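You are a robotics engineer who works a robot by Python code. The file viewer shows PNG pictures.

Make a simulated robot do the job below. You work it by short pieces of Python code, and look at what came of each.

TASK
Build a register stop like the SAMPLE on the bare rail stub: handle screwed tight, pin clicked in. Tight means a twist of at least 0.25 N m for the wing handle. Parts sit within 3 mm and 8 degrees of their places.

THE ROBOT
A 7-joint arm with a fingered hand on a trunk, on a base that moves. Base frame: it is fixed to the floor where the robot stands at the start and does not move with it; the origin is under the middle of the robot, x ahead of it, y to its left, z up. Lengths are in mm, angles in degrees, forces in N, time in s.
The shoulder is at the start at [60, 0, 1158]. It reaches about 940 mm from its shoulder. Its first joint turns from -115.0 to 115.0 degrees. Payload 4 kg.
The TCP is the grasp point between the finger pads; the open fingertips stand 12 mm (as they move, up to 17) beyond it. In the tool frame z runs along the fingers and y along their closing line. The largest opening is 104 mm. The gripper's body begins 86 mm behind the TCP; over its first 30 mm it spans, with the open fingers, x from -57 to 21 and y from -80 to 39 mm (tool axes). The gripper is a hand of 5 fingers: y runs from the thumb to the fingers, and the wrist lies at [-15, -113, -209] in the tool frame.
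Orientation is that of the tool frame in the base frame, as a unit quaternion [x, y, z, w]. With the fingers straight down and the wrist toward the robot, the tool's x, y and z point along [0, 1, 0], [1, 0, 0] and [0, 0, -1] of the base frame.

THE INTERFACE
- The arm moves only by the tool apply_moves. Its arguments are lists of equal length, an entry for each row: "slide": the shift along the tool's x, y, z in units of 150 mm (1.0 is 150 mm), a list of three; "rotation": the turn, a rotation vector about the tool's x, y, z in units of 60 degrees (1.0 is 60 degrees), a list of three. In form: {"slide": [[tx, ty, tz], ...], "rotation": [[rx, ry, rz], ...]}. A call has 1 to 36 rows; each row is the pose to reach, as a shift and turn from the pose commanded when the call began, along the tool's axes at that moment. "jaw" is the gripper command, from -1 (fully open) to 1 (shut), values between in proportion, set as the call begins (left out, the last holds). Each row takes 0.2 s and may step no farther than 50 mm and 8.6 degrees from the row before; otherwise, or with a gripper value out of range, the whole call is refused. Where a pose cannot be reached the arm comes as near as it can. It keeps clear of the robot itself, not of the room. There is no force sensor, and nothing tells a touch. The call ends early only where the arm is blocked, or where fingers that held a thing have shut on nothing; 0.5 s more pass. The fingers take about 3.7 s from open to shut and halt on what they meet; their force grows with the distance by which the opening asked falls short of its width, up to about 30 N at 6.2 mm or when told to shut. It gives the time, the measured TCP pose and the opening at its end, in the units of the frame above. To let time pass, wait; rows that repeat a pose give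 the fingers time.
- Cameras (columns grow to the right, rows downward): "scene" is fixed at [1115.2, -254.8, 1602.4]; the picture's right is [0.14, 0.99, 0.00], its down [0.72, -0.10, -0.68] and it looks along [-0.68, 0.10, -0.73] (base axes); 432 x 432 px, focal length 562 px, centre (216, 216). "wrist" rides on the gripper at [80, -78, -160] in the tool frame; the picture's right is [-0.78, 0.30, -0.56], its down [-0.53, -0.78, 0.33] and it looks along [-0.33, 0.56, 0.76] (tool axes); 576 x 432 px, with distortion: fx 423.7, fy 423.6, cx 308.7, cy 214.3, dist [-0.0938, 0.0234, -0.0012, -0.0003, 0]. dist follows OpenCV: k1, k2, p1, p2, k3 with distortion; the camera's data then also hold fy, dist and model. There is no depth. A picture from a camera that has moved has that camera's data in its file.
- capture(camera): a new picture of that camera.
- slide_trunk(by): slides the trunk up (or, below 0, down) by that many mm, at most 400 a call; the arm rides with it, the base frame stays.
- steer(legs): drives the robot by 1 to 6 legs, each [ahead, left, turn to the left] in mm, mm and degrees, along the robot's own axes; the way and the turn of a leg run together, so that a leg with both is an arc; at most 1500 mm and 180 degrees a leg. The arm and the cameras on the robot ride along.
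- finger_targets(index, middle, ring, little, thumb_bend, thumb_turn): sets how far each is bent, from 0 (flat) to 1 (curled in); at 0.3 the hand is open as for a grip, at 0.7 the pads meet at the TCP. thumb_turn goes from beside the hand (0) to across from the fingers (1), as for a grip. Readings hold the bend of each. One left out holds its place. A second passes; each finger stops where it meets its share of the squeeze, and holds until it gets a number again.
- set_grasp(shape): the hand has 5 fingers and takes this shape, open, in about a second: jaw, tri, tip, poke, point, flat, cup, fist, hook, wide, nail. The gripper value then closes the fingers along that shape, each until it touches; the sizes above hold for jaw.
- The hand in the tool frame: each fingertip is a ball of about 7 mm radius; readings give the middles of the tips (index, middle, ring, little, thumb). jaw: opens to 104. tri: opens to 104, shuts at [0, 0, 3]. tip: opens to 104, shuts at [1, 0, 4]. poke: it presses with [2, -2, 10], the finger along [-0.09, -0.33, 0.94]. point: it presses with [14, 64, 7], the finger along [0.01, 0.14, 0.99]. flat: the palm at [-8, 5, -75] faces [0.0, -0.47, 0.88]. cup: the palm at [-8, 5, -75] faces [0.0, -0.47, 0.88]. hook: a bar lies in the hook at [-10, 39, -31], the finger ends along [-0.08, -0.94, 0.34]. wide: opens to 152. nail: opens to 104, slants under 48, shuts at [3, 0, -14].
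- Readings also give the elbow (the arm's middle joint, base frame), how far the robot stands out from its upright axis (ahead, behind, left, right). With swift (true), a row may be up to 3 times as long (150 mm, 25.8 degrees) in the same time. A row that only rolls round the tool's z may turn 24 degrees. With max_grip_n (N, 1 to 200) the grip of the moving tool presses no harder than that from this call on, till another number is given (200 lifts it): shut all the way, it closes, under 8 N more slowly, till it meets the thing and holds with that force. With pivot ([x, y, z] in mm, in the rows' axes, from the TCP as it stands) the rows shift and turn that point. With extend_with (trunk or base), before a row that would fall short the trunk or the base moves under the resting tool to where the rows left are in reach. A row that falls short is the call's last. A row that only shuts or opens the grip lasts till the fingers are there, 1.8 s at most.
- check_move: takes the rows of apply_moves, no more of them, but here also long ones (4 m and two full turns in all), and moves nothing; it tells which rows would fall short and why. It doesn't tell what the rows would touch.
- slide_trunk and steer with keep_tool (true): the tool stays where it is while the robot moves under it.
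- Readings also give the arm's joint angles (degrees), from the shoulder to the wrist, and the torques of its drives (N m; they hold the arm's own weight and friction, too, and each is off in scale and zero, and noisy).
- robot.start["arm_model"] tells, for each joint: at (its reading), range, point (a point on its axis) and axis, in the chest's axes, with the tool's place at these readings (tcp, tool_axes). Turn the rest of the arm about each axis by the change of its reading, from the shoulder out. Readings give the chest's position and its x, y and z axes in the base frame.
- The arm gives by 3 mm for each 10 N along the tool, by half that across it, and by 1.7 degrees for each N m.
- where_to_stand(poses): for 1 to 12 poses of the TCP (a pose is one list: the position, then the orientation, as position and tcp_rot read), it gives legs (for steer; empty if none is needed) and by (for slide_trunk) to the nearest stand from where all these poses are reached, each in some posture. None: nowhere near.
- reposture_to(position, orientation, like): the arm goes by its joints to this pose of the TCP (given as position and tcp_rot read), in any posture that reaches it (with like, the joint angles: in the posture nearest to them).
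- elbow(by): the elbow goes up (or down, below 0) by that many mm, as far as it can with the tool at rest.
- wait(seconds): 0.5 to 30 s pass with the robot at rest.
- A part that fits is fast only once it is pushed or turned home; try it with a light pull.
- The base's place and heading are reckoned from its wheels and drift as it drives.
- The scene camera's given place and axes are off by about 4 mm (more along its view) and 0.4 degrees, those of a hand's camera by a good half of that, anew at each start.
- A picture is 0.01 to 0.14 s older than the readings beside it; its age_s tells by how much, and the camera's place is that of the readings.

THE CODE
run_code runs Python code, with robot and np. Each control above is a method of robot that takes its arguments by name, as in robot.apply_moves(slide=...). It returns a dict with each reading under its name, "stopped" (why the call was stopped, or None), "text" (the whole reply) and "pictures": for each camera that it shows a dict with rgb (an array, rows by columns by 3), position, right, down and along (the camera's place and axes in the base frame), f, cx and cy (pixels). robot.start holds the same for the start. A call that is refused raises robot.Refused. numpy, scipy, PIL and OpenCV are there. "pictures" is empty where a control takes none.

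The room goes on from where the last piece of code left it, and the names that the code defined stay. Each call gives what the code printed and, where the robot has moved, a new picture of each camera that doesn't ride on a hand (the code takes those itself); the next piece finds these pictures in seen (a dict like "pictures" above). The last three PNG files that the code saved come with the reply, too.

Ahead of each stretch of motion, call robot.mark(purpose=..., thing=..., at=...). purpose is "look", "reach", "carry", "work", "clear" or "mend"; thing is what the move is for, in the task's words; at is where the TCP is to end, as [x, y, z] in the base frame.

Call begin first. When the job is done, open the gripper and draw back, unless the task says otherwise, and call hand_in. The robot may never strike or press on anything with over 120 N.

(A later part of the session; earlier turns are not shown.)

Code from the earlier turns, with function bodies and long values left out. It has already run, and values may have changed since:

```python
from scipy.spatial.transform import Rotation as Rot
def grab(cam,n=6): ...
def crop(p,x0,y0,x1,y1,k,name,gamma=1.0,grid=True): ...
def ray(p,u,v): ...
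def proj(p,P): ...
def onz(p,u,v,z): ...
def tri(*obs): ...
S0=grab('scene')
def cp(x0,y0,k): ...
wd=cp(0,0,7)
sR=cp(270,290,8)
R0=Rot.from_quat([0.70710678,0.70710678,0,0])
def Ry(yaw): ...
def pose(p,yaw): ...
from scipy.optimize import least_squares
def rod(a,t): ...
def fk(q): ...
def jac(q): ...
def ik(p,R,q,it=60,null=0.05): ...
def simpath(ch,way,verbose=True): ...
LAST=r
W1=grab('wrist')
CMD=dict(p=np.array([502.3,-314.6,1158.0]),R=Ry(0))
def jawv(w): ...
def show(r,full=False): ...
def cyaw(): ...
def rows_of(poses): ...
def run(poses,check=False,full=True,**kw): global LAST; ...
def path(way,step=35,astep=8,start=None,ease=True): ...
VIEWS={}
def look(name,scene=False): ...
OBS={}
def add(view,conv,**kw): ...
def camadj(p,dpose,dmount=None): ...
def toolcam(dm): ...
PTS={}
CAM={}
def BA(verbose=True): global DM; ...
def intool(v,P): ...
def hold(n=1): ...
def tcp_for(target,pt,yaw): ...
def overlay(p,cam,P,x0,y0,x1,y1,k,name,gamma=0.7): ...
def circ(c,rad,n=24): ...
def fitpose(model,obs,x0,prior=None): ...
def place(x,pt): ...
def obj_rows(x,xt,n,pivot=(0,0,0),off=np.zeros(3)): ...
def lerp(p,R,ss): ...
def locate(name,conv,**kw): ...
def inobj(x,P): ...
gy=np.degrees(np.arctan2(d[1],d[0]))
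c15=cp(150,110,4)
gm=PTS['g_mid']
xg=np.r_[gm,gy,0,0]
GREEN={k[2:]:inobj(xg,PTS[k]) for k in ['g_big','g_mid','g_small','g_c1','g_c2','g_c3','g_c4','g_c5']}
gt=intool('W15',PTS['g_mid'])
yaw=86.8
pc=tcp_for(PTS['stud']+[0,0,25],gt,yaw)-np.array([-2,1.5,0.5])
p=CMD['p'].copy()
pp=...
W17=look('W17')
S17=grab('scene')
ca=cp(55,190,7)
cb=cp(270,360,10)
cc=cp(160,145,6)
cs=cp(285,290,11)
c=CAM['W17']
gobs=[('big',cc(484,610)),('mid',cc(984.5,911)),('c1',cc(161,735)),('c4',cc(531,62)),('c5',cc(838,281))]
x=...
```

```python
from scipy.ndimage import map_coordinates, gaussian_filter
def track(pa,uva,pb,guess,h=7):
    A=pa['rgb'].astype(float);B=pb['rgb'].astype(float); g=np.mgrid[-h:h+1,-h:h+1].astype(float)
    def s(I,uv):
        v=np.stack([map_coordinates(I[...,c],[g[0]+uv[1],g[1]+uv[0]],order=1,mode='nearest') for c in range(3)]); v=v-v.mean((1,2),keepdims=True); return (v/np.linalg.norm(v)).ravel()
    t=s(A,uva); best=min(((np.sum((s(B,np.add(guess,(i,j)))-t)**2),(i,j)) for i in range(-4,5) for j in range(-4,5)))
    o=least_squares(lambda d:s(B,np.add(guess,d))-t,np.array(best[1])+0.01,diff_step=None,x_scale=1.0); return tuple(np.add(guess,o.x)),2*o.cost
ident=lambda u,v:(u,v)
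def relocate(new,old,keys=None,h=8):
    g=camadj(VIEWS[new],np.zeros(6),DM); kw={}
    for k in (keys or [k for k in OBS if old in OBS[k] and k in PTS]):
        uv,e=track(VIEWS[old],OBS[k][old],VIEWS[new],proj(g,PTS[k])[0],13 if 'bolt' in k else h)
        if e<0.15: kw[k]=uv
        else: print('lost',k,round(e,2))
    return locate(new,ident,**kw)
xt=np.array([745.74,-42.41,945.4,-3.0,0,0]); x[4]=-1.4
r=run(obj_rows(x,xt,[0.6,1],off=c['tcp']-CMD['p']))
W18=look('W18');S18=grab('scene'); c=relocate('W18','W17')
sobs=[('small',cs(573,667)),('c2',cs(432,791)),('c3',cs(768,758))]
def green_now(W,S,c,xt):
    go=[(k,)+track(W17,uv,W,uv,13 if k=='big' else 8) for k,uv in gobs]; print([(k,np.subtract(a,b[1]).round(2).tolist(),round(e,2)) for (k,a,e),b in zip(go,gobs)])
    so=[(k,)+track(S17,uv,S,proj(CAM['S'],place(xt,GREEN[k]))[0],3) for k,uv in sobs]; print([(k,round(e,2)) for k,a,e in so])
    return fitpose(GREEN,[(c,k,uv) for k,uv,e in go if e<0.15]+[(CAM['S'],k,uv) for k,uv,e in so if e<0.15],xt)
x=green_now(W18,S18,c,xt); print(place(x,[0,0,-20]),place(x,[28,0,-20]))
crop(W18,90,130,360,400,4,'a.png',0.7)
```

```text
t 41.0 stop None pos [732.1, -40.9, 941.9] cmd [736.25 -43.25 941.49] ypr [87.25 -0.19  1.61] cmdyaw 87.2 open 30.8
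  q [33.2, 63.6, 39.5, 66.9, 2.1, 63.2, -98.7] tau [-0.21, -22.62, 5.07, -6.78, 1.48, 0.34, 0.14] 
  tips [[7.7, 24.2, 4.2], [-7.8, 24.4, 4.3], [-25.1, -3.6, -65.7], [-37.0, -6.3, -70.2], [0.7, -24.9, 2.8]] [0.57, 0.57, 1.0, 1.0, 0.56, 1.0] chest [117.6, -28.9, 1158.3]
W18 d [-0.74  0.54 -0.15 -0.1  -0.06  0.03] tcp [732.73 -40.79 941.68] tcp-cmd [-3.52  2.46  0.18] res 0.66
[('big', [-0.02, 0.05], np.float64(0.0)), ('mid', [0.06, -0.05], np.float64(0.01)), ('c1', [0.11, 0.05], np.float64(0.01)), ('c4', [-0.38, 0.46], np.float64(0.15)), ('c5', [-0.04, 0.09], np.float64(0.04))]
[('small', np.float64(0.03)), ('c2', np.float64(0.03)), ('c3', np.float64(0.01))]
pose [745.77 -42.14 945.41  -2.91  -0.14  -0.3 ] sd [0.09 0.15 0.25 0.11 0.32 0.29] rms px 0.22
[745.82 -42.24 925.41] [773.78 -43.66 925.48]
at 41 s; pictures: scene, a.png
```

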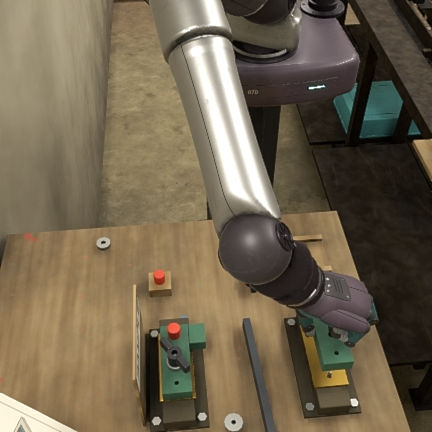

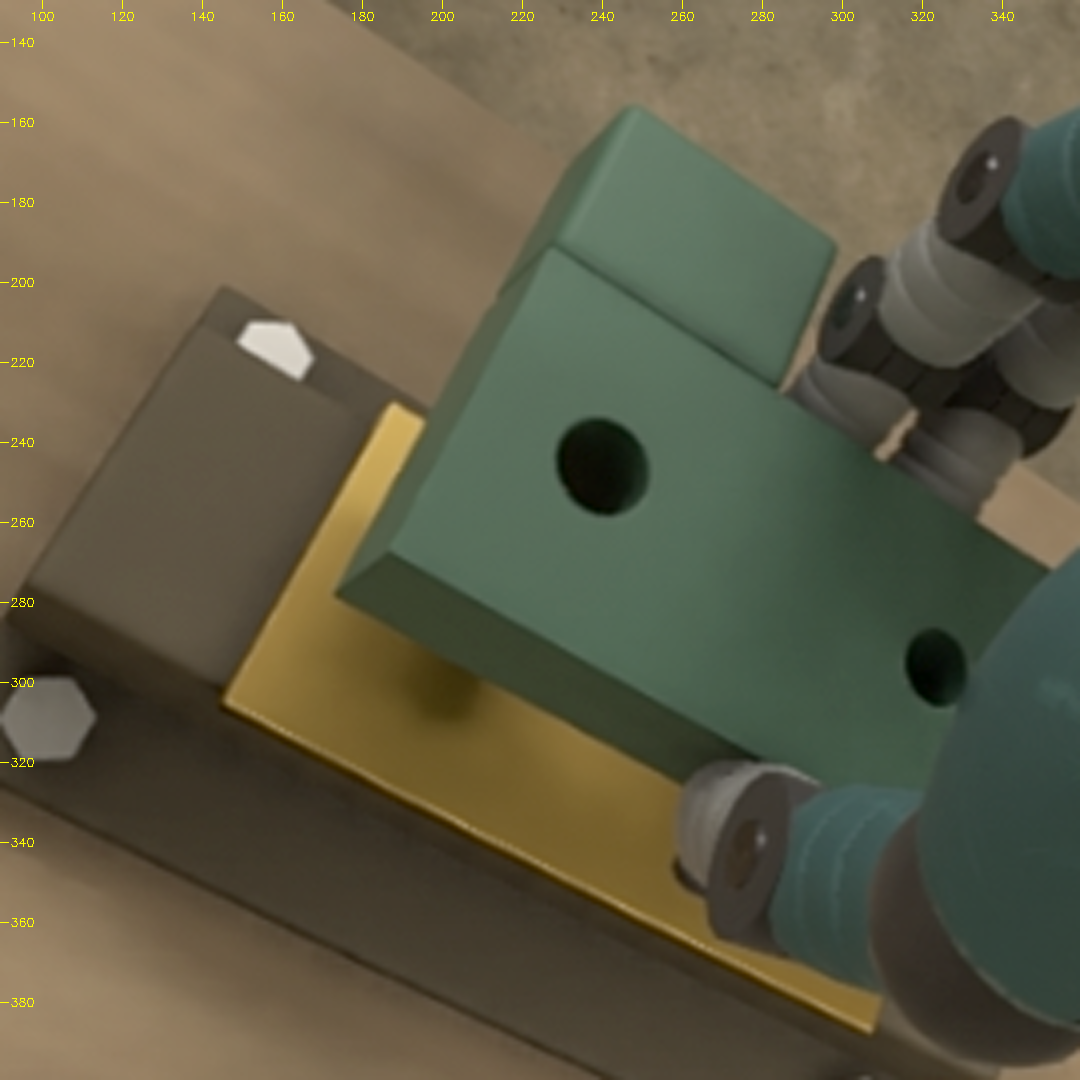

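```python
p=CMD['p']+[0,-0.15,0]
r=run([(p+[0,0,d],CMD['R']) for d in (-1.5,-3.5,-5.5)])
W19=look('W19');S19=grab('scene'); c=relocate('W19','W17')
xt[2]-=5.5; x=green_now(W19,S19,c,xt); print(place(x,[0,0,-20]),place(x,[28,0,-20]))
```

```text
t 41.9 stop None pos [734.2, -40.2, 935.8] cmd [736.25 -43.4  935.99] ypr [87.25 -0.19  1.61] cmdyaw 87.2 open 30.8
  q [33.1, 64.2, 39.3, 66.7, 2.0, 62.9, -98.9] tau [-0.55, -22.18, 5.0, -6.77, 1.4, 0.25, 0.1] 
  tips [[7.7, 24.2, 4.2], [-7.8, 24.4, 4.3], [-25.1, -3.6, -65.7], [-37.0, -6.3, -70.2], [0.7, -24.9, 2.8]] [0.57, 0.57, 1.0, 1.0, 0.56, 1.0] chest [117.7, -28.9, 1158.3]
W19 d [-1.34 -0.85 -0.37 -0.11 -0.04  0.05] tcp [733.02 -41.01 936.69] tcp-cmd [-3.23  2.4   0.7 ] res 0.6
[('big', [0.11, 0.01], np.float64(0.01)), ('mid', [0.06, -0.05], np.float64(0.01)), ('c1', [0.01, 0.06], np.float64(0.01)), ('c4', [-0.31, 0.29], np.float64(0.14)), ('c5', [-0.04, 0.09], np.float64(0.05))]
[('small', np.float64(0.01)), ('c2', np.float64(0.03)), ('c3', np.float64(0.02))]
pose [746.05 -42.36 940.38  -2.9   -0.07  -0.27] sd [0.09 0.15 0.25 0.11 0.32 0.29] rms px 0.22
[746.07 -42.46 920.38] [774.03 -43.88 920.42]
at 42 s; pictures: scene
```

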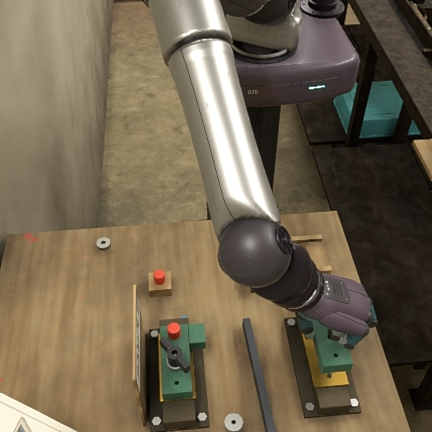

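```python
p=CMD['p']+[-0.3,0,0]
r=run([(p+[0,0,d],CMD['R']) for d in (-3,-8,-13,-18,-22,-24)])
W20=look('W20');S20=grab('scene'); c=relocate('W20','W17')
xt[2]-=24; x=green_now(W20,S20,c,xt); print(place(x,[0,0,-20]),place(x,[28,0,-20]))
overlay(W20,c,np.vstack([circ(PTS['stud'],3.2)]+[PTS[k] for k in OBS if 'W20' in OBS[k]]),60,130,400,420,3,'a.png',0.7)
```

```text
t 43.5 stop None pos [733.4, -42.0, 912.1] cmd [735.95 -43.4  911.99] ypr [87.25 -0.19  1.61] cmdyaw 87.2 open 29.7
  q [32.8, 66.7, 38.7, 66.4, 1.5, 61.1, -100.1] tau [-0.42, -22.42, 5.4, -6.34, 1.41, 0.3, 0.12] 
  tips [[10.2, 23.5, 4.1], [-7.8, 24.4, 4.3], [-25.1, -3.6, -65.7], [-37.0, -6.3, -70.2], [0.7, -24.9, 2.8]] [0.57, 0.57, 1.0, 1.0, 0.56, 1.0] chest [117.7, -28.9, 1158.3]
lost bolt1 0.22
lost rail_c4 0.51
W20 d [-0.98  0.66 -0.51 -0.02  0.    0.06] tcp [733.07 -41.61 912.66] tcp-cmd [-2.88  1.8   0.67] res 1.48
[('big', [-1.97, 1.02], np.float64(0.01)), ('mid', [9.22, -2.33], np.float64(1.62)), ('c1', [-1.61, 2.39], np.float64(0.06)), ('c4', [-3.67, 0.49], np.float64(0.21)), ('c5', [-3.16, -0.97], np.float64(0.09))]
[('small', np.float64(0.01)), ('c2', np.float64(0.03)), ('c3', np.float64(0.1))]
pose [745.67 -42.5  916.07  -1.74  -0.53  -0.32] sd [0.14 0.21 0.34 0.15 0.55 0.35] rms px 0.36
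[745.86 -42.62 896.07] [773.84 -43.47 896.33]
at 43 s; pictures: scene, a.png
```

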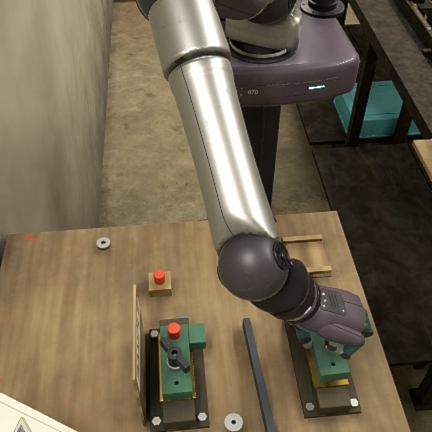

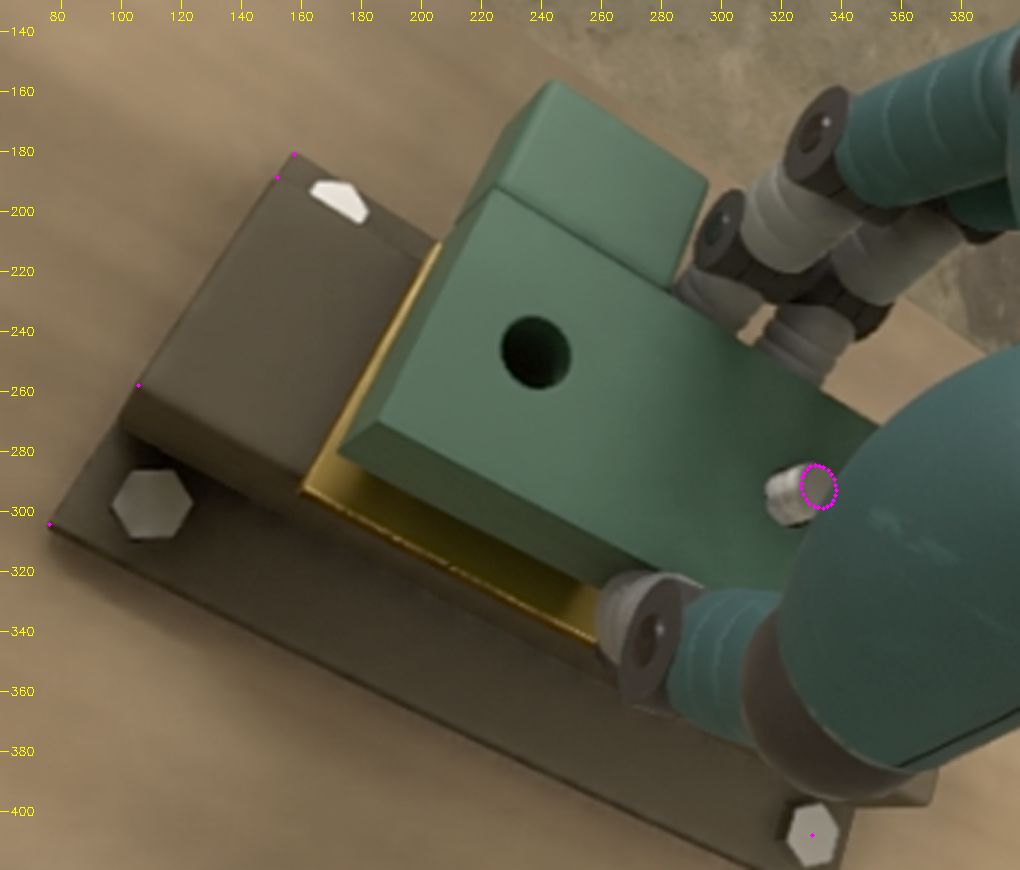

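```python
c3=cp(60,130,3)
for k in OBS: OBS[k].pop('W20',None)
c=locate('W20',c3,bolt1=(152.5,504),bolt3=(812.5,835),base_c=(49,523),base_c2=(295,151),rail_c1=(138,385))
x=green_now(W20,S20,c,xt); print(place(x,[0,0,-20]),place(x,[28,0,-20]))
xt=np.array([745.74,-42.41,915.8,-2.95,x[4],x[5]])
rows=obj_rows(x,xt,[1],off=c['tcp']-CMD['p']); p,R=rows[-1]
r=run(rows+[(p+[0,0,d],R) for d in (-0.7,-2,-4)])
W21=look('W21');S21=grab('scene'); c=relocate('W21','W20')
xt[2]-=4; x=green_now(W21,S21,c,xt); print(place(x,[0,0,-20]),place(x,[28,0,-20]))
overlay(W21,c,np.vstack([circ(PTS['stud'],3.2)]+[PTS[k] for k in OBS if 'W20' in OBS[k]]),60,130,400,420,3,'a.png',0.7)
```

```text
W20 d [-0.9   0.69 -0.95 -0.09 -0.06  0.06] tcp [733.15 -41.57 912.22] tcp-cmd [-2.8   1.83  0.23] res 0.41
[('big', [-1.97, 1.02], np.float64(0.01)), ('mid', [9.22, -2.33], np.float64(1.62)), ('c1', [-1.61, 2.39], np.float64(0.06)), ('c4', [-3.67, 0.49], np.float64(0.21)), ('c5', [-3.16, -0.97], np.float64(0.09))]
[('small', np.float64(0.01)), ('c2', np.float64(0.03)), ('c3', np.float64(0.1))]
pose [745.72 -42.52 915.96  -1.74  -0.8   -0.55] sd [0.14 0.21 0.34 0.15 0.55 0.35] rms px 0.36
[745.99 -42.72 895.96] [773.98 -43.57 896.35]
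t 44.8 stop None pos [733.6, -41.1, 908.9] cmd [735.99 -43.03 907.84] ypr [86.21 -0.29  1.5 ] cmdyaw 86.0 open 29.7
  q [33.0, 66.8, 38.6, 67.0, 1.7, 59.9, -99.6] tau [-0.58, -21.94, 4.85, -6.29, 1.2, 0.37, 0.19] 
  tips [[9.5, 24.3, 3.5], [-8.9, 23.9, 3.9], [-25.1, -3.6, -65.7], [-37.0, -6.3, -70.2], [1.1, -24.3, 2.9]] [0.57, 0.57, 1.0, 1.0, 0.56, 1.0] chest [117.6, -28.9, 1158.3]
W21 d [-0.38 -0.6   0.27 -0.13 -0.08  0.03] tcp [733.09 -41.14 908.59] tcp-cmd [-2.9   1.89  0.76] res 0.42
[('big', [-2.11, -1.03], np.float64(0.01)), ('mid', [-14.4, 2.45], np.float64(1.22)), ('c1', [-0.14, -0.49], np.float64(0.49)), ('c4', [-1.64, 0.32], np.float64(0.21)), ('c5', [-2.08, -1.12], np.float64(0.15))]
[('small', np.float64(0.02)), ('c2', np.float64(0.03)), ('c3', np.float64(0.54))]
pose [746.41 -41.73 912.04  -6.87  -8.01   9.88] sd [1.28 1.62 2.65 3.52 7.71 9.73] rms px 0.00
[749.55 -38.65 892.53] [777.08 -41.97 896.44]
at 45 s; pictures: scene, a.png
```

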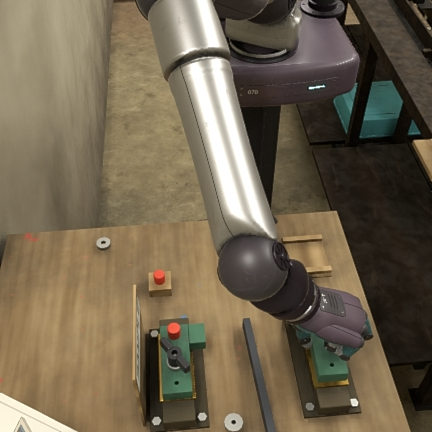

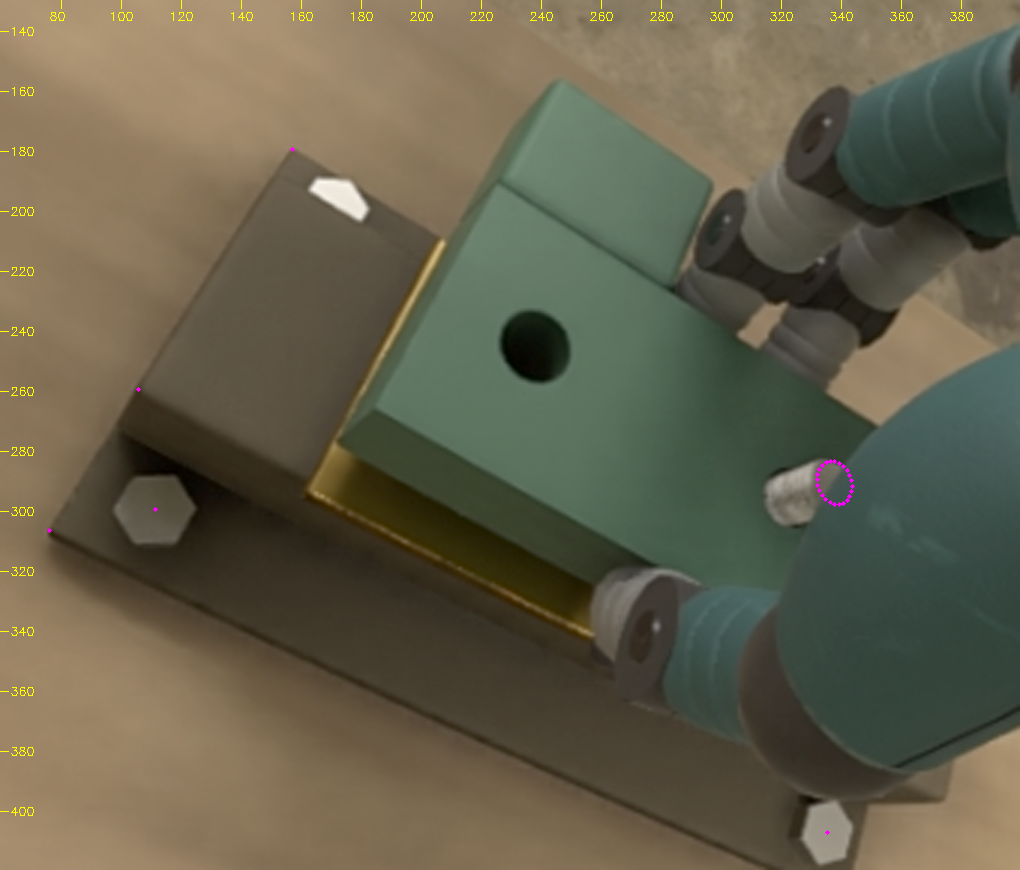

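```python
g20=[(k,track(W17,uv,W20,uv,13 if k=='big' else 8)[0]) for k,uv in gobs if k!='mid']
s20=[(k,track(S17,uv,S20,proj(CAM['S'],place(np.array([745.72,-42.52,915.96,-1.74,-0.8,-0.55]),GREEN[k]))[0],3)[0]) for k,uv in sobs]
go=[(k,)+track(W20,uv,W21,uv,13 if k=='big' else 5) for k,uv in g20]; so=[(k,)+track(S20,uv,S21,np.add(uv,(-0.5,1.5)),3) for k,uv in s20]; print(go,so)
x=fitpose(GREEN,[(c,k,uv) for k,uv,e in go if e<0.15]+[(CAM['S'],k,uv) for k,uv,e in so if e<0.15],xt); print(place(x,[0,0,-20]),place(x,[28,0,-20]))
crop(S21,285,320,375,410,11,'b.png',0.8)
```

```text
[('big', (np.float64(238.05093764284848), np.float64(245.13848721577398)), np.float64(0.00500834324820498)), ('c1', (np.float64(184.49919391617698), np.float64(265.738655863207)), np.float64(0.07008151922515347)), ('c4', (np.float64(246.31041956071851), np.float64(155.3406241713844)), np.float64(0.01740644235761733)), ('c5', (np.float64(297.1980832671655), np.float64(190.18411674241412)), np.float64(0.0743083602683356))] [('small', (np.float64(331.51224915562636), np.float64(364.3194518612047)), np.float64(0.011685495852305399)), ('c2', (np.float64(318.78568130217434), np.float64(375.12456211006173)), np.float64(0.025361388458998536)), ('c3', (np.float64(349.4766213066409), np.float64(373.0000000957274)), np.float64(0.34817094763354745))]
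pose [745.18 -42.81 913.03  -4.16  -1.03  -0.94] sd [0.11 0.22 0.38 0.12 0.41 0.32] rms px 0.30
[745.51 -43.17 893.03] [773.43 -45.2  893.54]
at 45 s; pictures: b.png
```

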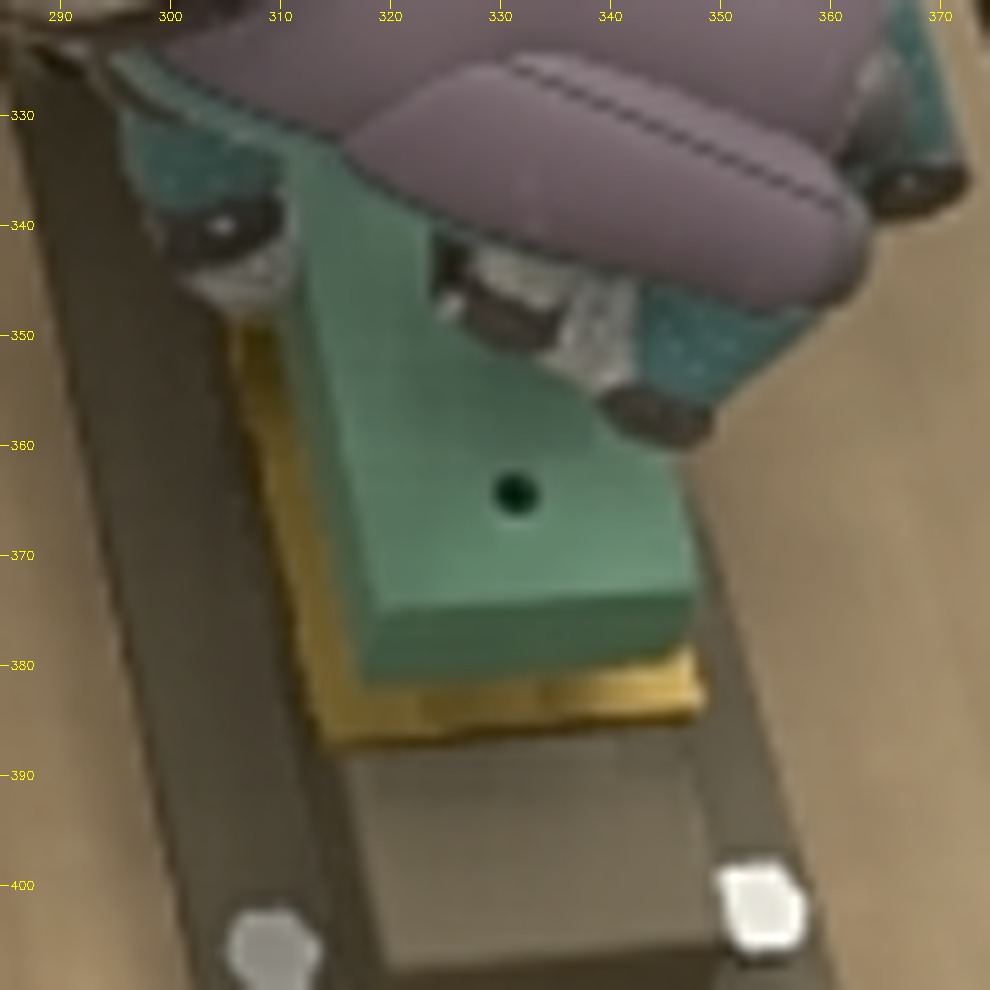

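```python
xt=np.array([745.5,-42.45,913.0,-2.8,x[4],x[5]])
rows=obj_rows(x,xt,[1],off=c['tcp']-CMD['p']); p,R=rows[-1]
r=run(rows+[(p+[0,0,d],R) for d in (-1,-2.5)])
W22=look('W22');S22=grab('scene'); c=relocate('W22','W21')
def step_track(Wa,Sa,go,so,Wb,Sb,c,xt):
    go=[(k,)+track(Wa,uv,Wb,uv,13 if k=='big' else 5) for k,uv,e in go]; so=[(k,)+track(Sa,uv,Sb,proj(CAM['S'],place(xt,GREEN[k]))[0],3) for k,uv,e in so if k!='c3']
    print([(k,np.round(uv,1).tolist(),round(float(e),2)) for k,uv,e in go+so])
    x=fitpose(GREEN,[(c,k,uv) for k,uv,e in go if e<0.2]+[(CAM['S'],k,uv) for k,uv,e in so if e<0.2],xt,prior=[3,3,5,3,2,2]); print(place(x,[0,0,-20]),place(x,[28,0,-20])); return go,so,x
xt[2]-=2.5
go,so,x=step_track(W21,S21,go,so,W22,S22,c,xt)
crop(W22,60,130,400,420,3,'a.png',0.7)
```

```text
t 45.6 stop None pos [733.3, -42.0, 905.4] cmd [736.28 -42.96 905.31] ypr [87.36 -0.08  1.49] cmdyaw 87.3 open 29.4
  q [32.6, 67.3, 38.6, 66.3, 1.3, 60.6, -100.3] tau [-0.31, -22.49, 5.22, -6.28, 1.33, 0.33, 0.13] 
  tips [[9.5, 24.3, 3.5], [-8.9, 23.9, 3.9], [-25.1, -3.6, -65.7], [-37.0, -6.3, -70.2], [1.1, -24.3, 2.9]] [0.57, 0.57, 1.0, 1.0, 0.56, 1.0] chest [117.7, -28.9, 1158.3]
W22 d [-0.75 -0.7  -1.29 -0.13 -0.03  0.  ] tcp [733.26 -41.03 905.88] tcp-cmd [-3.02  1.93  0.57] res 0.38
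[('big', [238.7, 244.5], 0.0), ('c1', [185.1, 264.7], 0.09), ('c4', [247.4, 154.6], 0.01), ('c5', [297.6, 189.9], 0.02), ('small', [331.6, 365.7], 0.03), ('c2', [318.7, 376.6], 0.04)]
pose [745.29 -42.7  910.26  -3.42  -0.02  -1.2 ] sd [0.11 0.22 0.38 0.11 0.4  0.31] rms px 0.30
[745.27 -43.12 890.26] [773.22 -44.79 890.27]
at 46 s; pictures: scene, a.png
```

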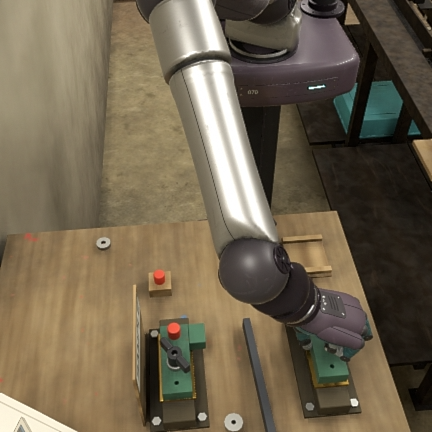

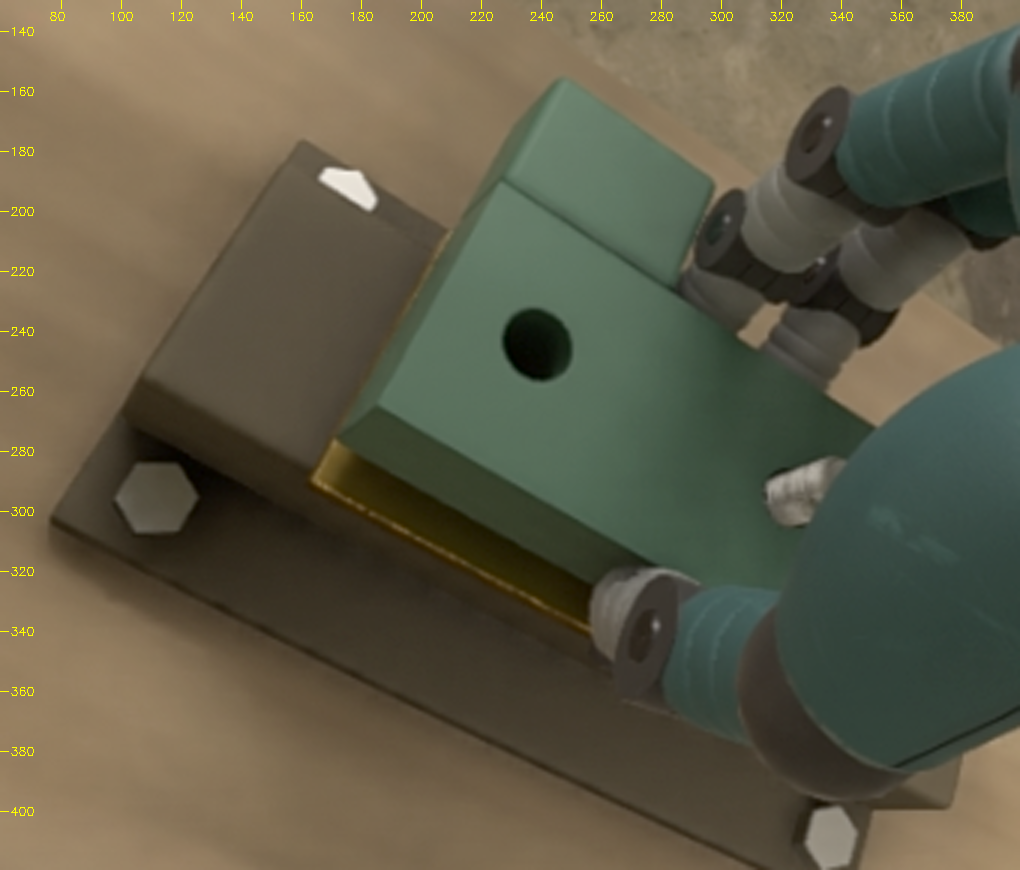

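```python
p=CMD['p']+[0.1,0.2,0]
r=run([(p+[0,0,d],CMD['R']) for d in (-2.5,-5.5,-7.8)])
robot.mark(purpose='clear',thing='green stop block',at=[733,-42,950])
r=run(hold(1),jaw=jawv(56))
W23=look('W23');S23=grab('scene'); c=relocate('W23','W22')
xt[2]=903
go,so,x=step_track(W22,S22,go,so,W23,S23,c,xt)
crop(W23,60,130,400,420,3,'a.png',0.7)
```

```text
t 46.6 stop None pos [734.1, -40.3, 899.8] cmd [736.38 -42.76 897.51] ypr [87.36 -0.19  1.49] cmdyaw 87.3 open 29.5
  q [32.5, 68.1, 38.4, 66.0, 1.2, 60.2, -100.6] tau [-0.31, -21.04, 4.84, -5.88, 1.12, 0.19, 0.08] 
  tips [[9.5, 24.3, 3.5], [-8.9, 23.9, 3.9], [-25.1, -3.6, -65.7], [-37.0, -6.3, -70.2], [1.1, -24.3, 2.9]] [0.57, 0.57, 1.0, 1.0, 0.56, 1.0] chest [117.3, -29.0, 1158.4]
t 48.2 stop None pos [732.9, -41.6, 898.2] cmd [736.38 -42.76 897.51] ypr [87.25 -0.19  1.72] cmdyaw 87.3 open 56.3
  q [32.5, 68.3, 38.4, 65.9, 1.1, 60.2, -100.6] tau [-0.23, -20.18, 3.41, -5.11, 0.69, 0.09, 0.08] 
  tips [[8.8, 34.6, 3.8], [-9.1, 35.1, 4.0], [-25.4, -7.1, -54.9], [-36.5, -8.4, -62.1], [0.0, -37.0, 3.2]] [0.48, 0.48, 0.95, 0.97, 0.48, 1.0] chest [117.0, -28.9, 1158.4]
lost bolt3 0.32
W23 d [-1.24  0.06 -1.26 -0.13  0.01  0.02] tcp [733.18 -40.67 896.9 ] tcp-cmd [-3.2   2.08 -0.6 ] res 0.34
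[('big', [240.9, 243.6], 0.0), ('c1', [186.7, 263.7], 0.01), ('c4', [250.0, 152.9], 0.03), ('c5', [299.3, 186.8], 0.3), ('small', [330.7, 368.3], 0.05), ('c2', [318.2, 379.5], 0.03)]
pose [745.6  -42.56 903.09  -3.94  -0.48  -0.26] sd [0.12 0.24 0.39 0.14 0.51 0.42] rms px 0.14
[745.76 -42.66 883.09] [773.69 -44.59 883.33]
at 48 s; pictures: scene, a.png
```

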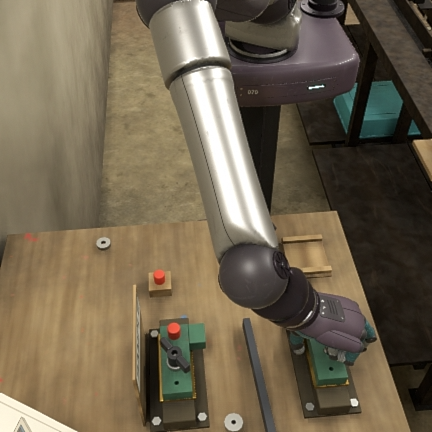

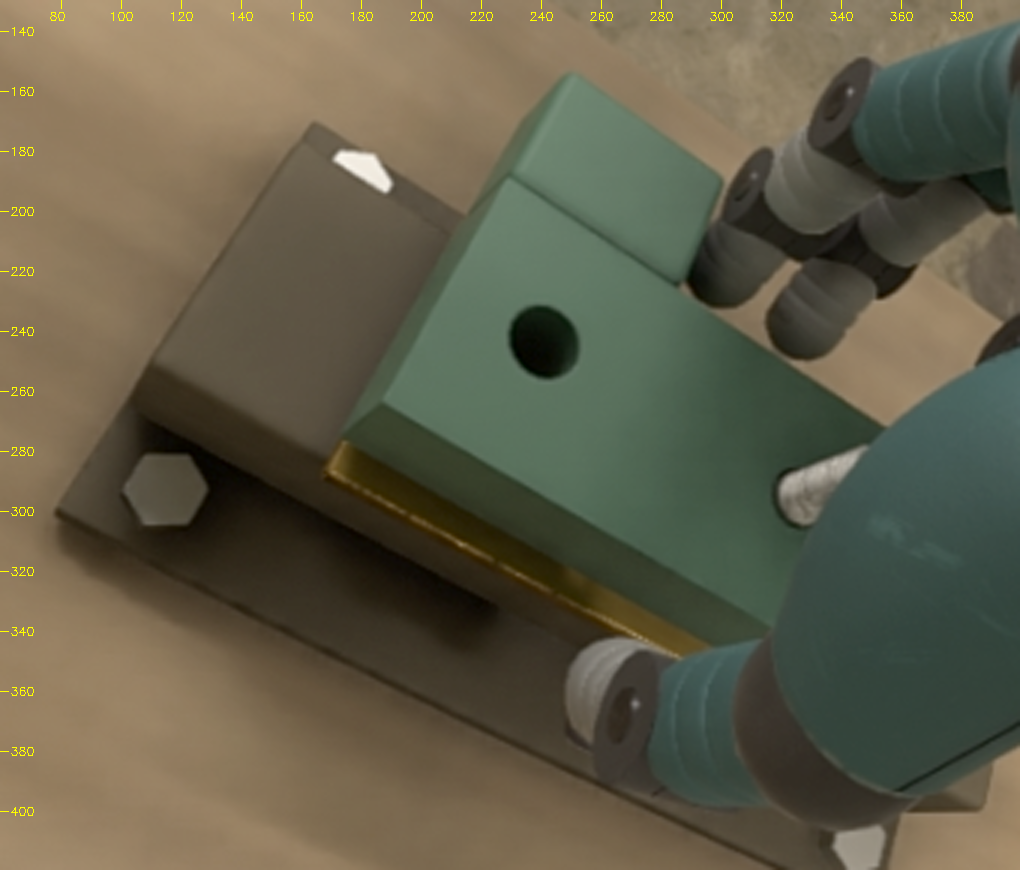

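```python
XG=x.copy()
overlay(W1,CAM['W1'],np.vstack([circ(PTS['washer'],12),circ(PTS['washer'],4.5)]),135,380,175,420,20,'b.png',0.8)
overlay(S0,CAM['S'],np.vstack([circ(PTS['washer'],12),circ(PTS['washer']-[0,0,7],12)]),88,228,118,258,24,'c.png',0.8)
r=run(lerp([734,-43,955],Ry(86),[0.1,0.4,0.8,1]))
robot.mark(purpose='reach',thing='washer',at=[458.3,-353.8,853])
r=robot.set_grasp(shape='nail'); print(r['fingertips'],r['opening'])
pp=path([((690,-65,975),75),((540,-230,965),25),((462,-350,925),-14),((459,-357.5,885),-15)],step=36)
run(pp,check=True)
r=run(pp,jaw=jawv(35))
W24=look('W24'); crop(W24,130,130,400,400,4,'a.png',0.7)
```

```text
t 49.5 stop None pos [730.9, -41.1, 955.2] cmd [734. -43. 955.] ypr [86.33  0.    0.  ] cmdyaw 86.0 open 56.3
  q [34.3, 61.4, 40.1, 69.3, 2.6, 61.3, -98.3] tau [-0.18, -19.32, 3.64, -5.43, 0.76, 0.12, 0.1] 
  tips [[8.8, 34.6, 3.8], [-9.1, 35.1, 4.0], [-25.4, -7.1, -54.9], [-36.5, -8.4, -62.1], [0.0, -37.0, 3.2]] [0.48, 0.48, 0.95, 0.96, 0.48, 1.0] chest [118.0, -28.6, 1159.3]
[[1.2, 57.6, 3.0], [-10.7, -4.4, -44.0], [-25.4, -7.1, -54.9], [-36.5, -8.4, -62.1], [-0.1, -58.4, 1.0]] 103.2
every row is in reach
fingertips at the last pose, as now bent (base frame): [[512.0, -370.0, 883.0], [451.0, -365.0, 931.0], [444.0, -379.0, 941.0], [440.0, -390.0, 948.0], [400.0, -341.0, 884.0]]
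t 54.7 stop None pos [457.2, -356.1, 884.9] cmd [ 459.  -357.5  885. ] ypr [-14.86   0.14  -0.18] cmdyaw -15.0 open 34.6
  q [98.2, 51.9, 43.0, 118.0, 31.3, -2.5, -91.1] tau [-0.66, -13.36, 2.78, -3.01, -0.01, -0.16, 0.1] 
  tips [[2.8, 23.4, -14.5], [-8.8, -3.4, -47.0], [-25.4, -7.1, -54.9], [-36.5, -8.4, -62.1], [2.8, -25.1, -14.5]] [0.68, 0.93, 0.95, 0.96, 0.48, 1.0] chest [117.4, -30.0, 1158.7]
at 55 s; pictures: scene, b.png, c.png, a.png
```

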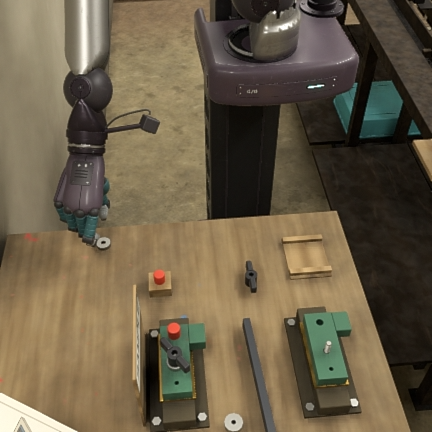

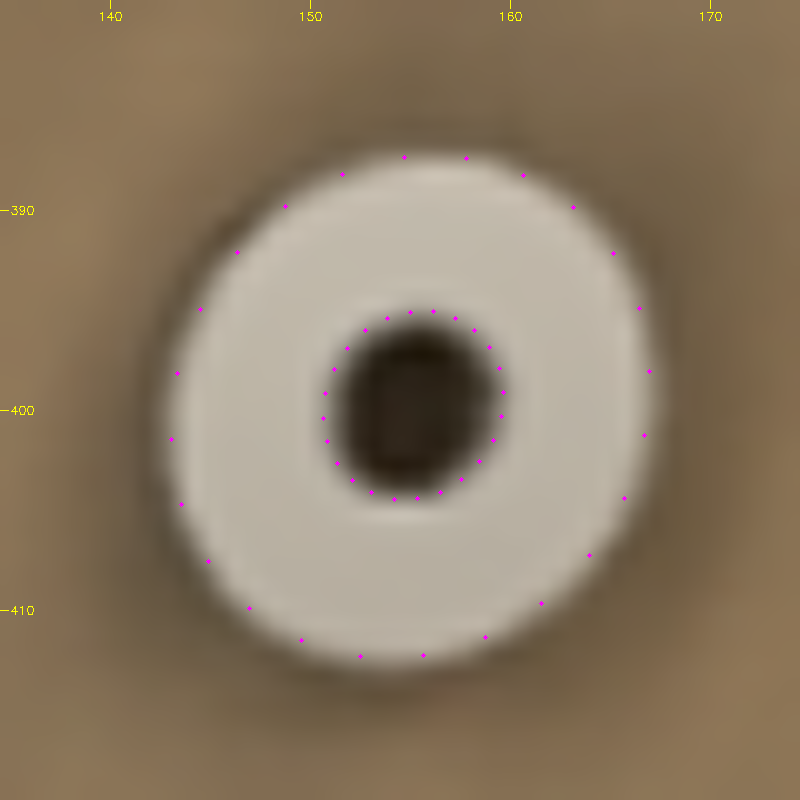

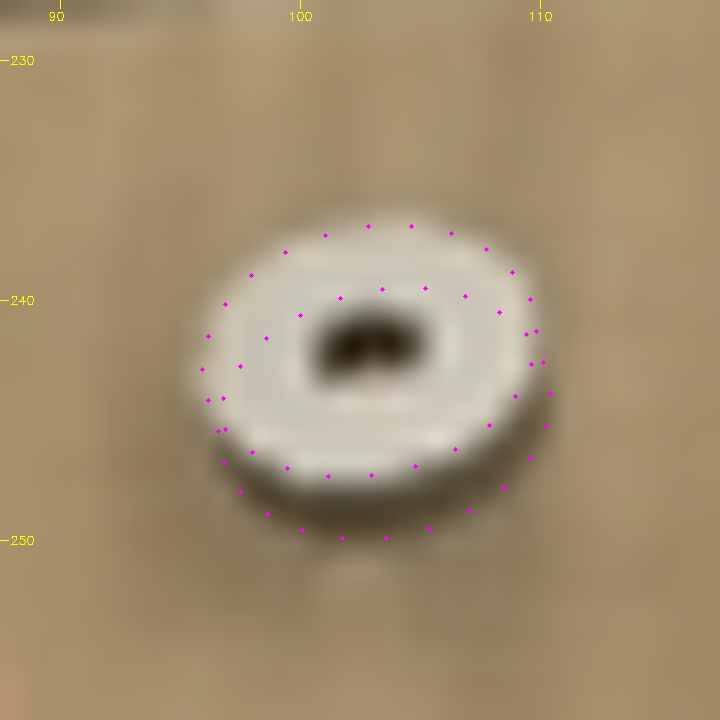

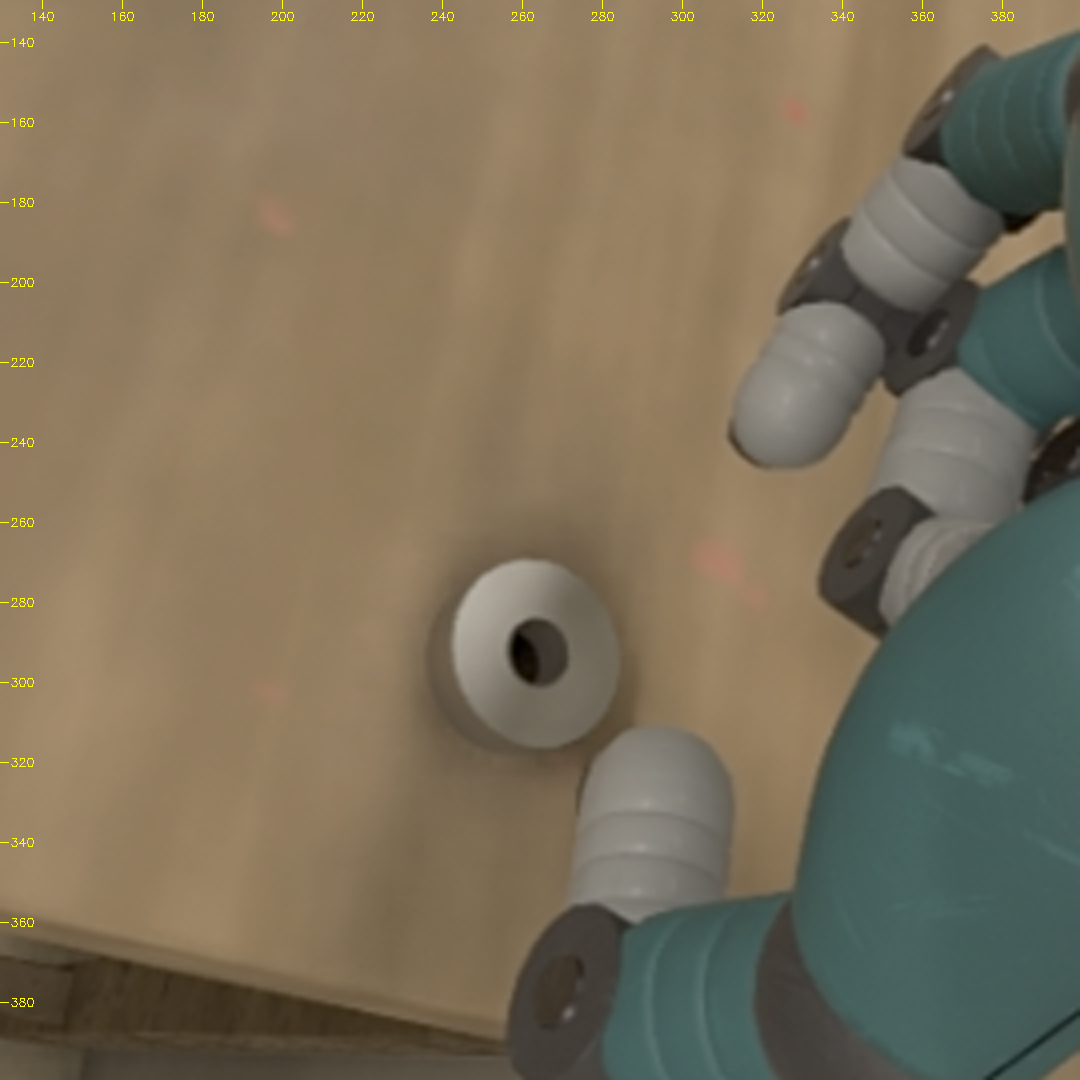

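```python
c24=cp(130,130,4)
add('W24',c24,washer=(538.5,653),red1=(716,560),red2=(275,216),red3=(795,110))
BA(['washer','red1','red2','red3','blue','stud','handle','pin_top'])
c=CAM['W24']; print(intool('W24',PTS['washer']), (Rot.from_matrix(c['Rt'])*R0.inv()).as_euler('ZYX',degrees=True))
TC=toolcam(DM); print(proj(TC,[LAST['fingertips'][0],LAST['fingertips'][4]]),c24(783,413),c24(656,800))
print(onz(TC,*c24(783,413),-14.3),onz(TC,*c24(656,800),-14.3))
overlay(W24,c,np.vstack([circ(PTS['washer'],12.2),circ(PTS['washer'],4.5),circ(PTS['washer']-[0,0,8],4.5),circ(PTS['washer']-[0,0,8],12.2)]),225,255,300,330,12,'a.png',0.7)
S24=grab('scene'); crop(S24,285,300,375,410,9,'b.png',0.8)
```

```text
scene [ 2.79  4.81 -2.07 -0.16  0.11 -0.21] mount [-1.55 -3.16 -0.85  0.08 -0.19 -0.02]
W0 [-1.19 -0.03  0.41  0.05 -0.01 -0.01] tcp-cmd [-0.02  0.5   0.69] rms 0.28
W1 [ 0.36 -0.1  -0.58  0.03 -0.08  0.04] tcp-cmd [-0.24  2.16  0.34] rms 0.28
W10 [ 0.04 -0.01 -0.63  0.07  0.05  0.09] tcp-cmd [-1.13  0.75  0.99] rms 0.12
W11 [ 0.64 -0.56  0.87 -0.05 -0.05  0.02] tcp-cmd [-2.01  3.1  -1.22] rms 0.24
W12 [ 0.18 -0.15 -0.21  0.07  0.05  0.04] tcp-cmd [-0.77  1.17  1.12] rms 0.12
W13 [ 0.14  0.07  0.17  0.01 -0.02 -0.02] tcp-cmd [-1.08  1.18  0.78] rms 0.05
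W14 [ 0.24 -0.6  -0.28  0.05 -0.09  0.02] tcp-cmd [-1.21  0.95  1.16] rms 0.13
W15 [ 0.5  -0.37  0.37 -0.02  0.01 -0.  ] tcp-cmd [-0.72  2.7   1.16] rms 0.08
W17 [ 0.42  0.24 -1.08  0.02  0.04 -0.01] tcp-cmd [-2.86  2.49 -0.03] rms 0.17
W18 [-0.13  0.64 -0.02  0.   -0.03  0.02] tcp-cmd [-2.91  2.56  0.31] rms 0.15
W19 [-0.72 -0.73 -0.24 -0.02 -0.01  0.04] tcp-cmd [-2.61  2.52  0.82] rms 0.20
W2 [ 0.07  0.14  1.07  0.04 -0.06 -0.05] tcp-cmd [-1.53  1.78  0.4 ] rms 0.24
W20 [-0.3   0.8  -0.56  0.   -0.01  0.06] tcp-cmd [-2.2   1.95  0.61] rms 0.08
W21 [ 0.22 -0.44  0.54 -0.04 -0.03  0.03] tcp-cmd [-2.3   2.05  1.04] rms 0.12
W22 [-0.16 -0.56 -0.92 -0.03  0.02  0.01] tcp-cmd [-2.43  2.07  0.94] rms 0.07
W23 [-0.66  0.08 -0.44 -0.05  0.02  0.01] tcp-cmd [-2.61  2.1   0.21] rms 0.16
W24 [-1.01  1.04  0.89 -0.08 -0.02 -0.28] tcp-cmd [-1.38  1.08  0.64] rms 26.58
W3 [ 0.28 -0.14 -0.68 -0.01 -0.02 -0.  ] tcp-cmd [-2.33  1.39  1.28] rms 0.13
W4 [ 0.71  0.11  0.97 -0.    0.01  0.01] tcp-cmd [-2.03  2.18  0.99] rms 0.11
W7 [-1.06  0.5   0.73  0.05 -0.05  0.12] tcp-cmd [-0.87  2.37  0.59] rms 0.21
W8 [-0.2   0.62  0.38  0.03  0.03 -0.15] tcp-cmd [-1.73  1.22  0.95] rms 0.12
W9 [ 0.16 -0.53 -0.56  0.    0.   -0.06] tcp-cmd [-1.24  1.25  1.01] rms 0.14
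washer [ 458.35 -354.22  856.32] 4 0.51
pin_top [ 564.36 -262.73  885.22] 4 0.41
handle [ 575.69 -114.81  870.7 ] 3 0.23
blue [ 626.75 -231.25  848.79] 4 0.40
red1 [ 480.95 -385.05  848.47] 4 0.50
red2 [ 508.96 -310.7   848.65] 4 0.57
red3 [ 520.09 -419.83  848.65] 4 75.17
stud [746.08 -42.31 923.44] 7 0.23
[ 2.39  0.13 29.32] [-15.28   0.01  -0.16]
[[326.4  230.13]
 [292.69 326.86]] (325.25, 232.75) (293.5, 329.5)
[  2.81  21.96 -14.3 ] [  1.96 -25.83 -14.3 ]
at 55 s; pictures: a.png, b.png
```

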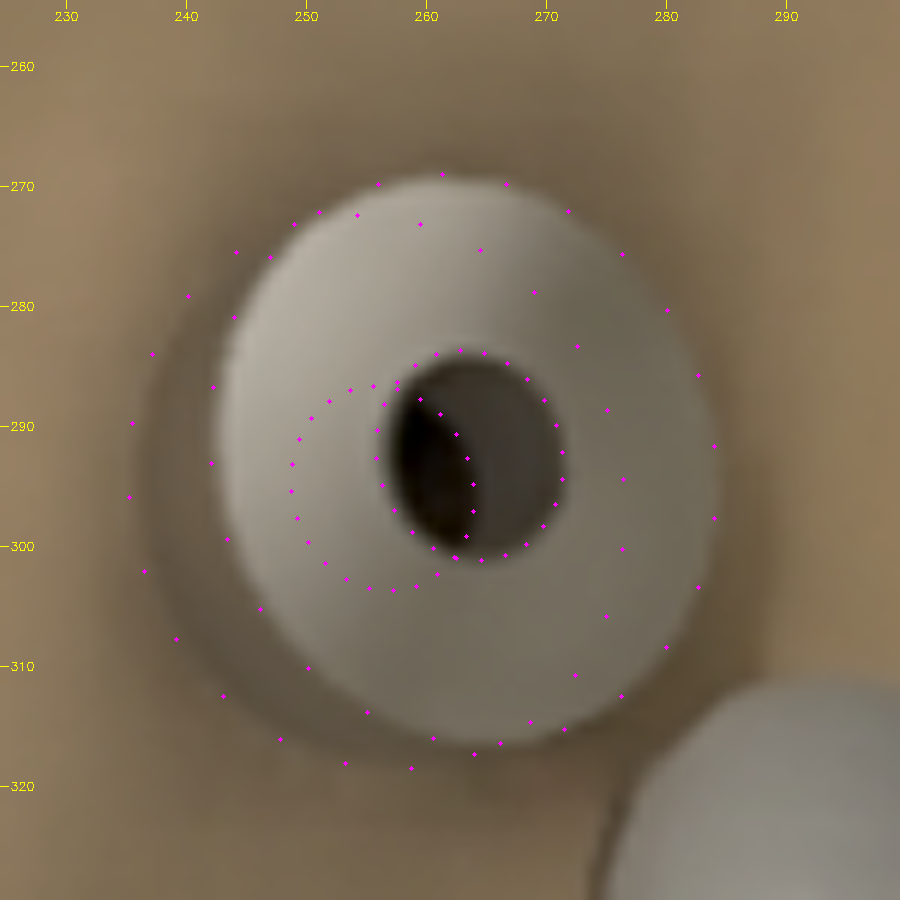

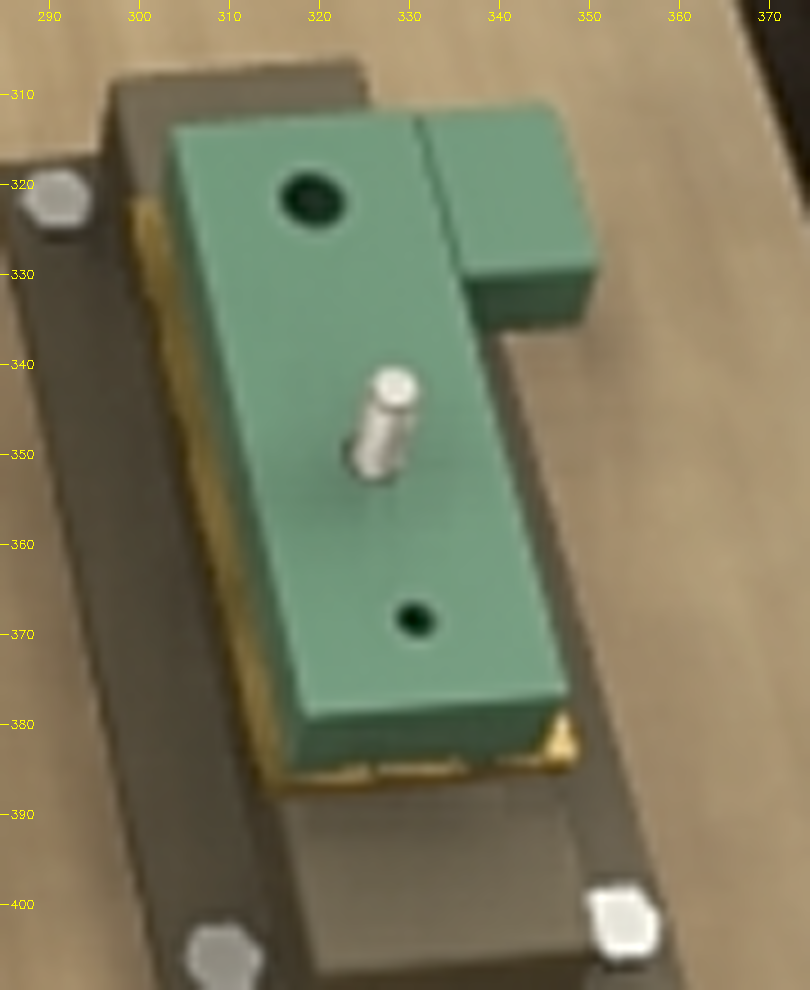

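```python
OBS['red3'].pop('W24')
cs=cp(285,300,9)
add('S',cs,G_big=(313.5,200),G_c1=(172,127),G_small=(415.5,619),G_c2=(307,715),G_c3=(570,693),G_c4=(552,102),G_c5=(601,265))
add('W23',ident,G_big=go[0][1],G_c1=go[1][1],G_c4=go[2][1])
import io,contextlib
def BAq(keys):
    b=io.StringIO()
    with contextlib.redirect_stdout(b): BA(keys)
    L=b.getvalue().splitlines(); last=list(VIEWS)[-1]
    print('\n'.join(l for l in L if not l.startswith('W') or l.startswith(last+' ') or float(l.split()[-1])>0.35))
BAq(['washer','red1','stud','G_big','G_c1','G_c4'])
c=CAM['W24']; wt=intool('W24',PTS['washer']); print(wt)
p=CMD['p']+CMD['R'].apply([wt[0]-2.5,wt[1]+1.3,0]); z0=CMD['p'][2]-(wt[2]+8)+6.6-14.4; print(p,z0)
r=run([(np.r_[p[:2],z],CMD['R']) for z in (878,866,854,z0+6,z0+2,z0)])
W25=look('W25'); crop(W25,200,170,400,390,5,'a.png',0.7)
```

```text
scene [ 2.71  4.94 -2.03 -0.18  0.11 -0.23] mount [-1.6  -3.09 -0.83  0.09 -0.18 -0.03]
W24 [-0.55  0.97  0.19 -0.02  0.   -0.01] tcp-cmd [-0.92  1.01 -0.06] rms 0.23
washer [ 458.44 -353.94  856.42] 4 0.25
red1 [ 481.08 -384.66  848.51] 4 0.64
stud [746.07 -42.34 923.43] 7 0.23
G_big [699.93 -39.58 903.26] 2 0.12
G_c1 [682.91 -58.36 903.05] 2 0.04
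G_c4 [687.35   4.25 903.05] 2 0.08
[ 2.6  -0.29 28.52]
[ 460.   -357.66  885.  ] 840.6841779548581
t 56.4 stop None pos [457.3, -356.5, 842.5] cmd [ 460.   -357.66  840.68] ypr [-14.95  -0.02  -0.16] cmdyaw -15.0 open 35.2
  q [99.3, 61.4, 43.6, 116.0, 30.9, -8.0, -97.0] tau [-0.03, -13.13, 2.86, -1.64, -0.14, 0.06, 0.02] 
  tips [[2.8, 23.4, -14.5], [-8.8, -3.4, -47.0], [-25.4, -7.1, -54.9], [-36.5, -8.4, -62.1], [1.6, -25.9, -15.1]] [0.69, 0.93, 0.95, 0.96, 0.48, 1.0] chest [117.1, -30.0, 1158.5]
at 56 s; pictures: scene, a.png
```

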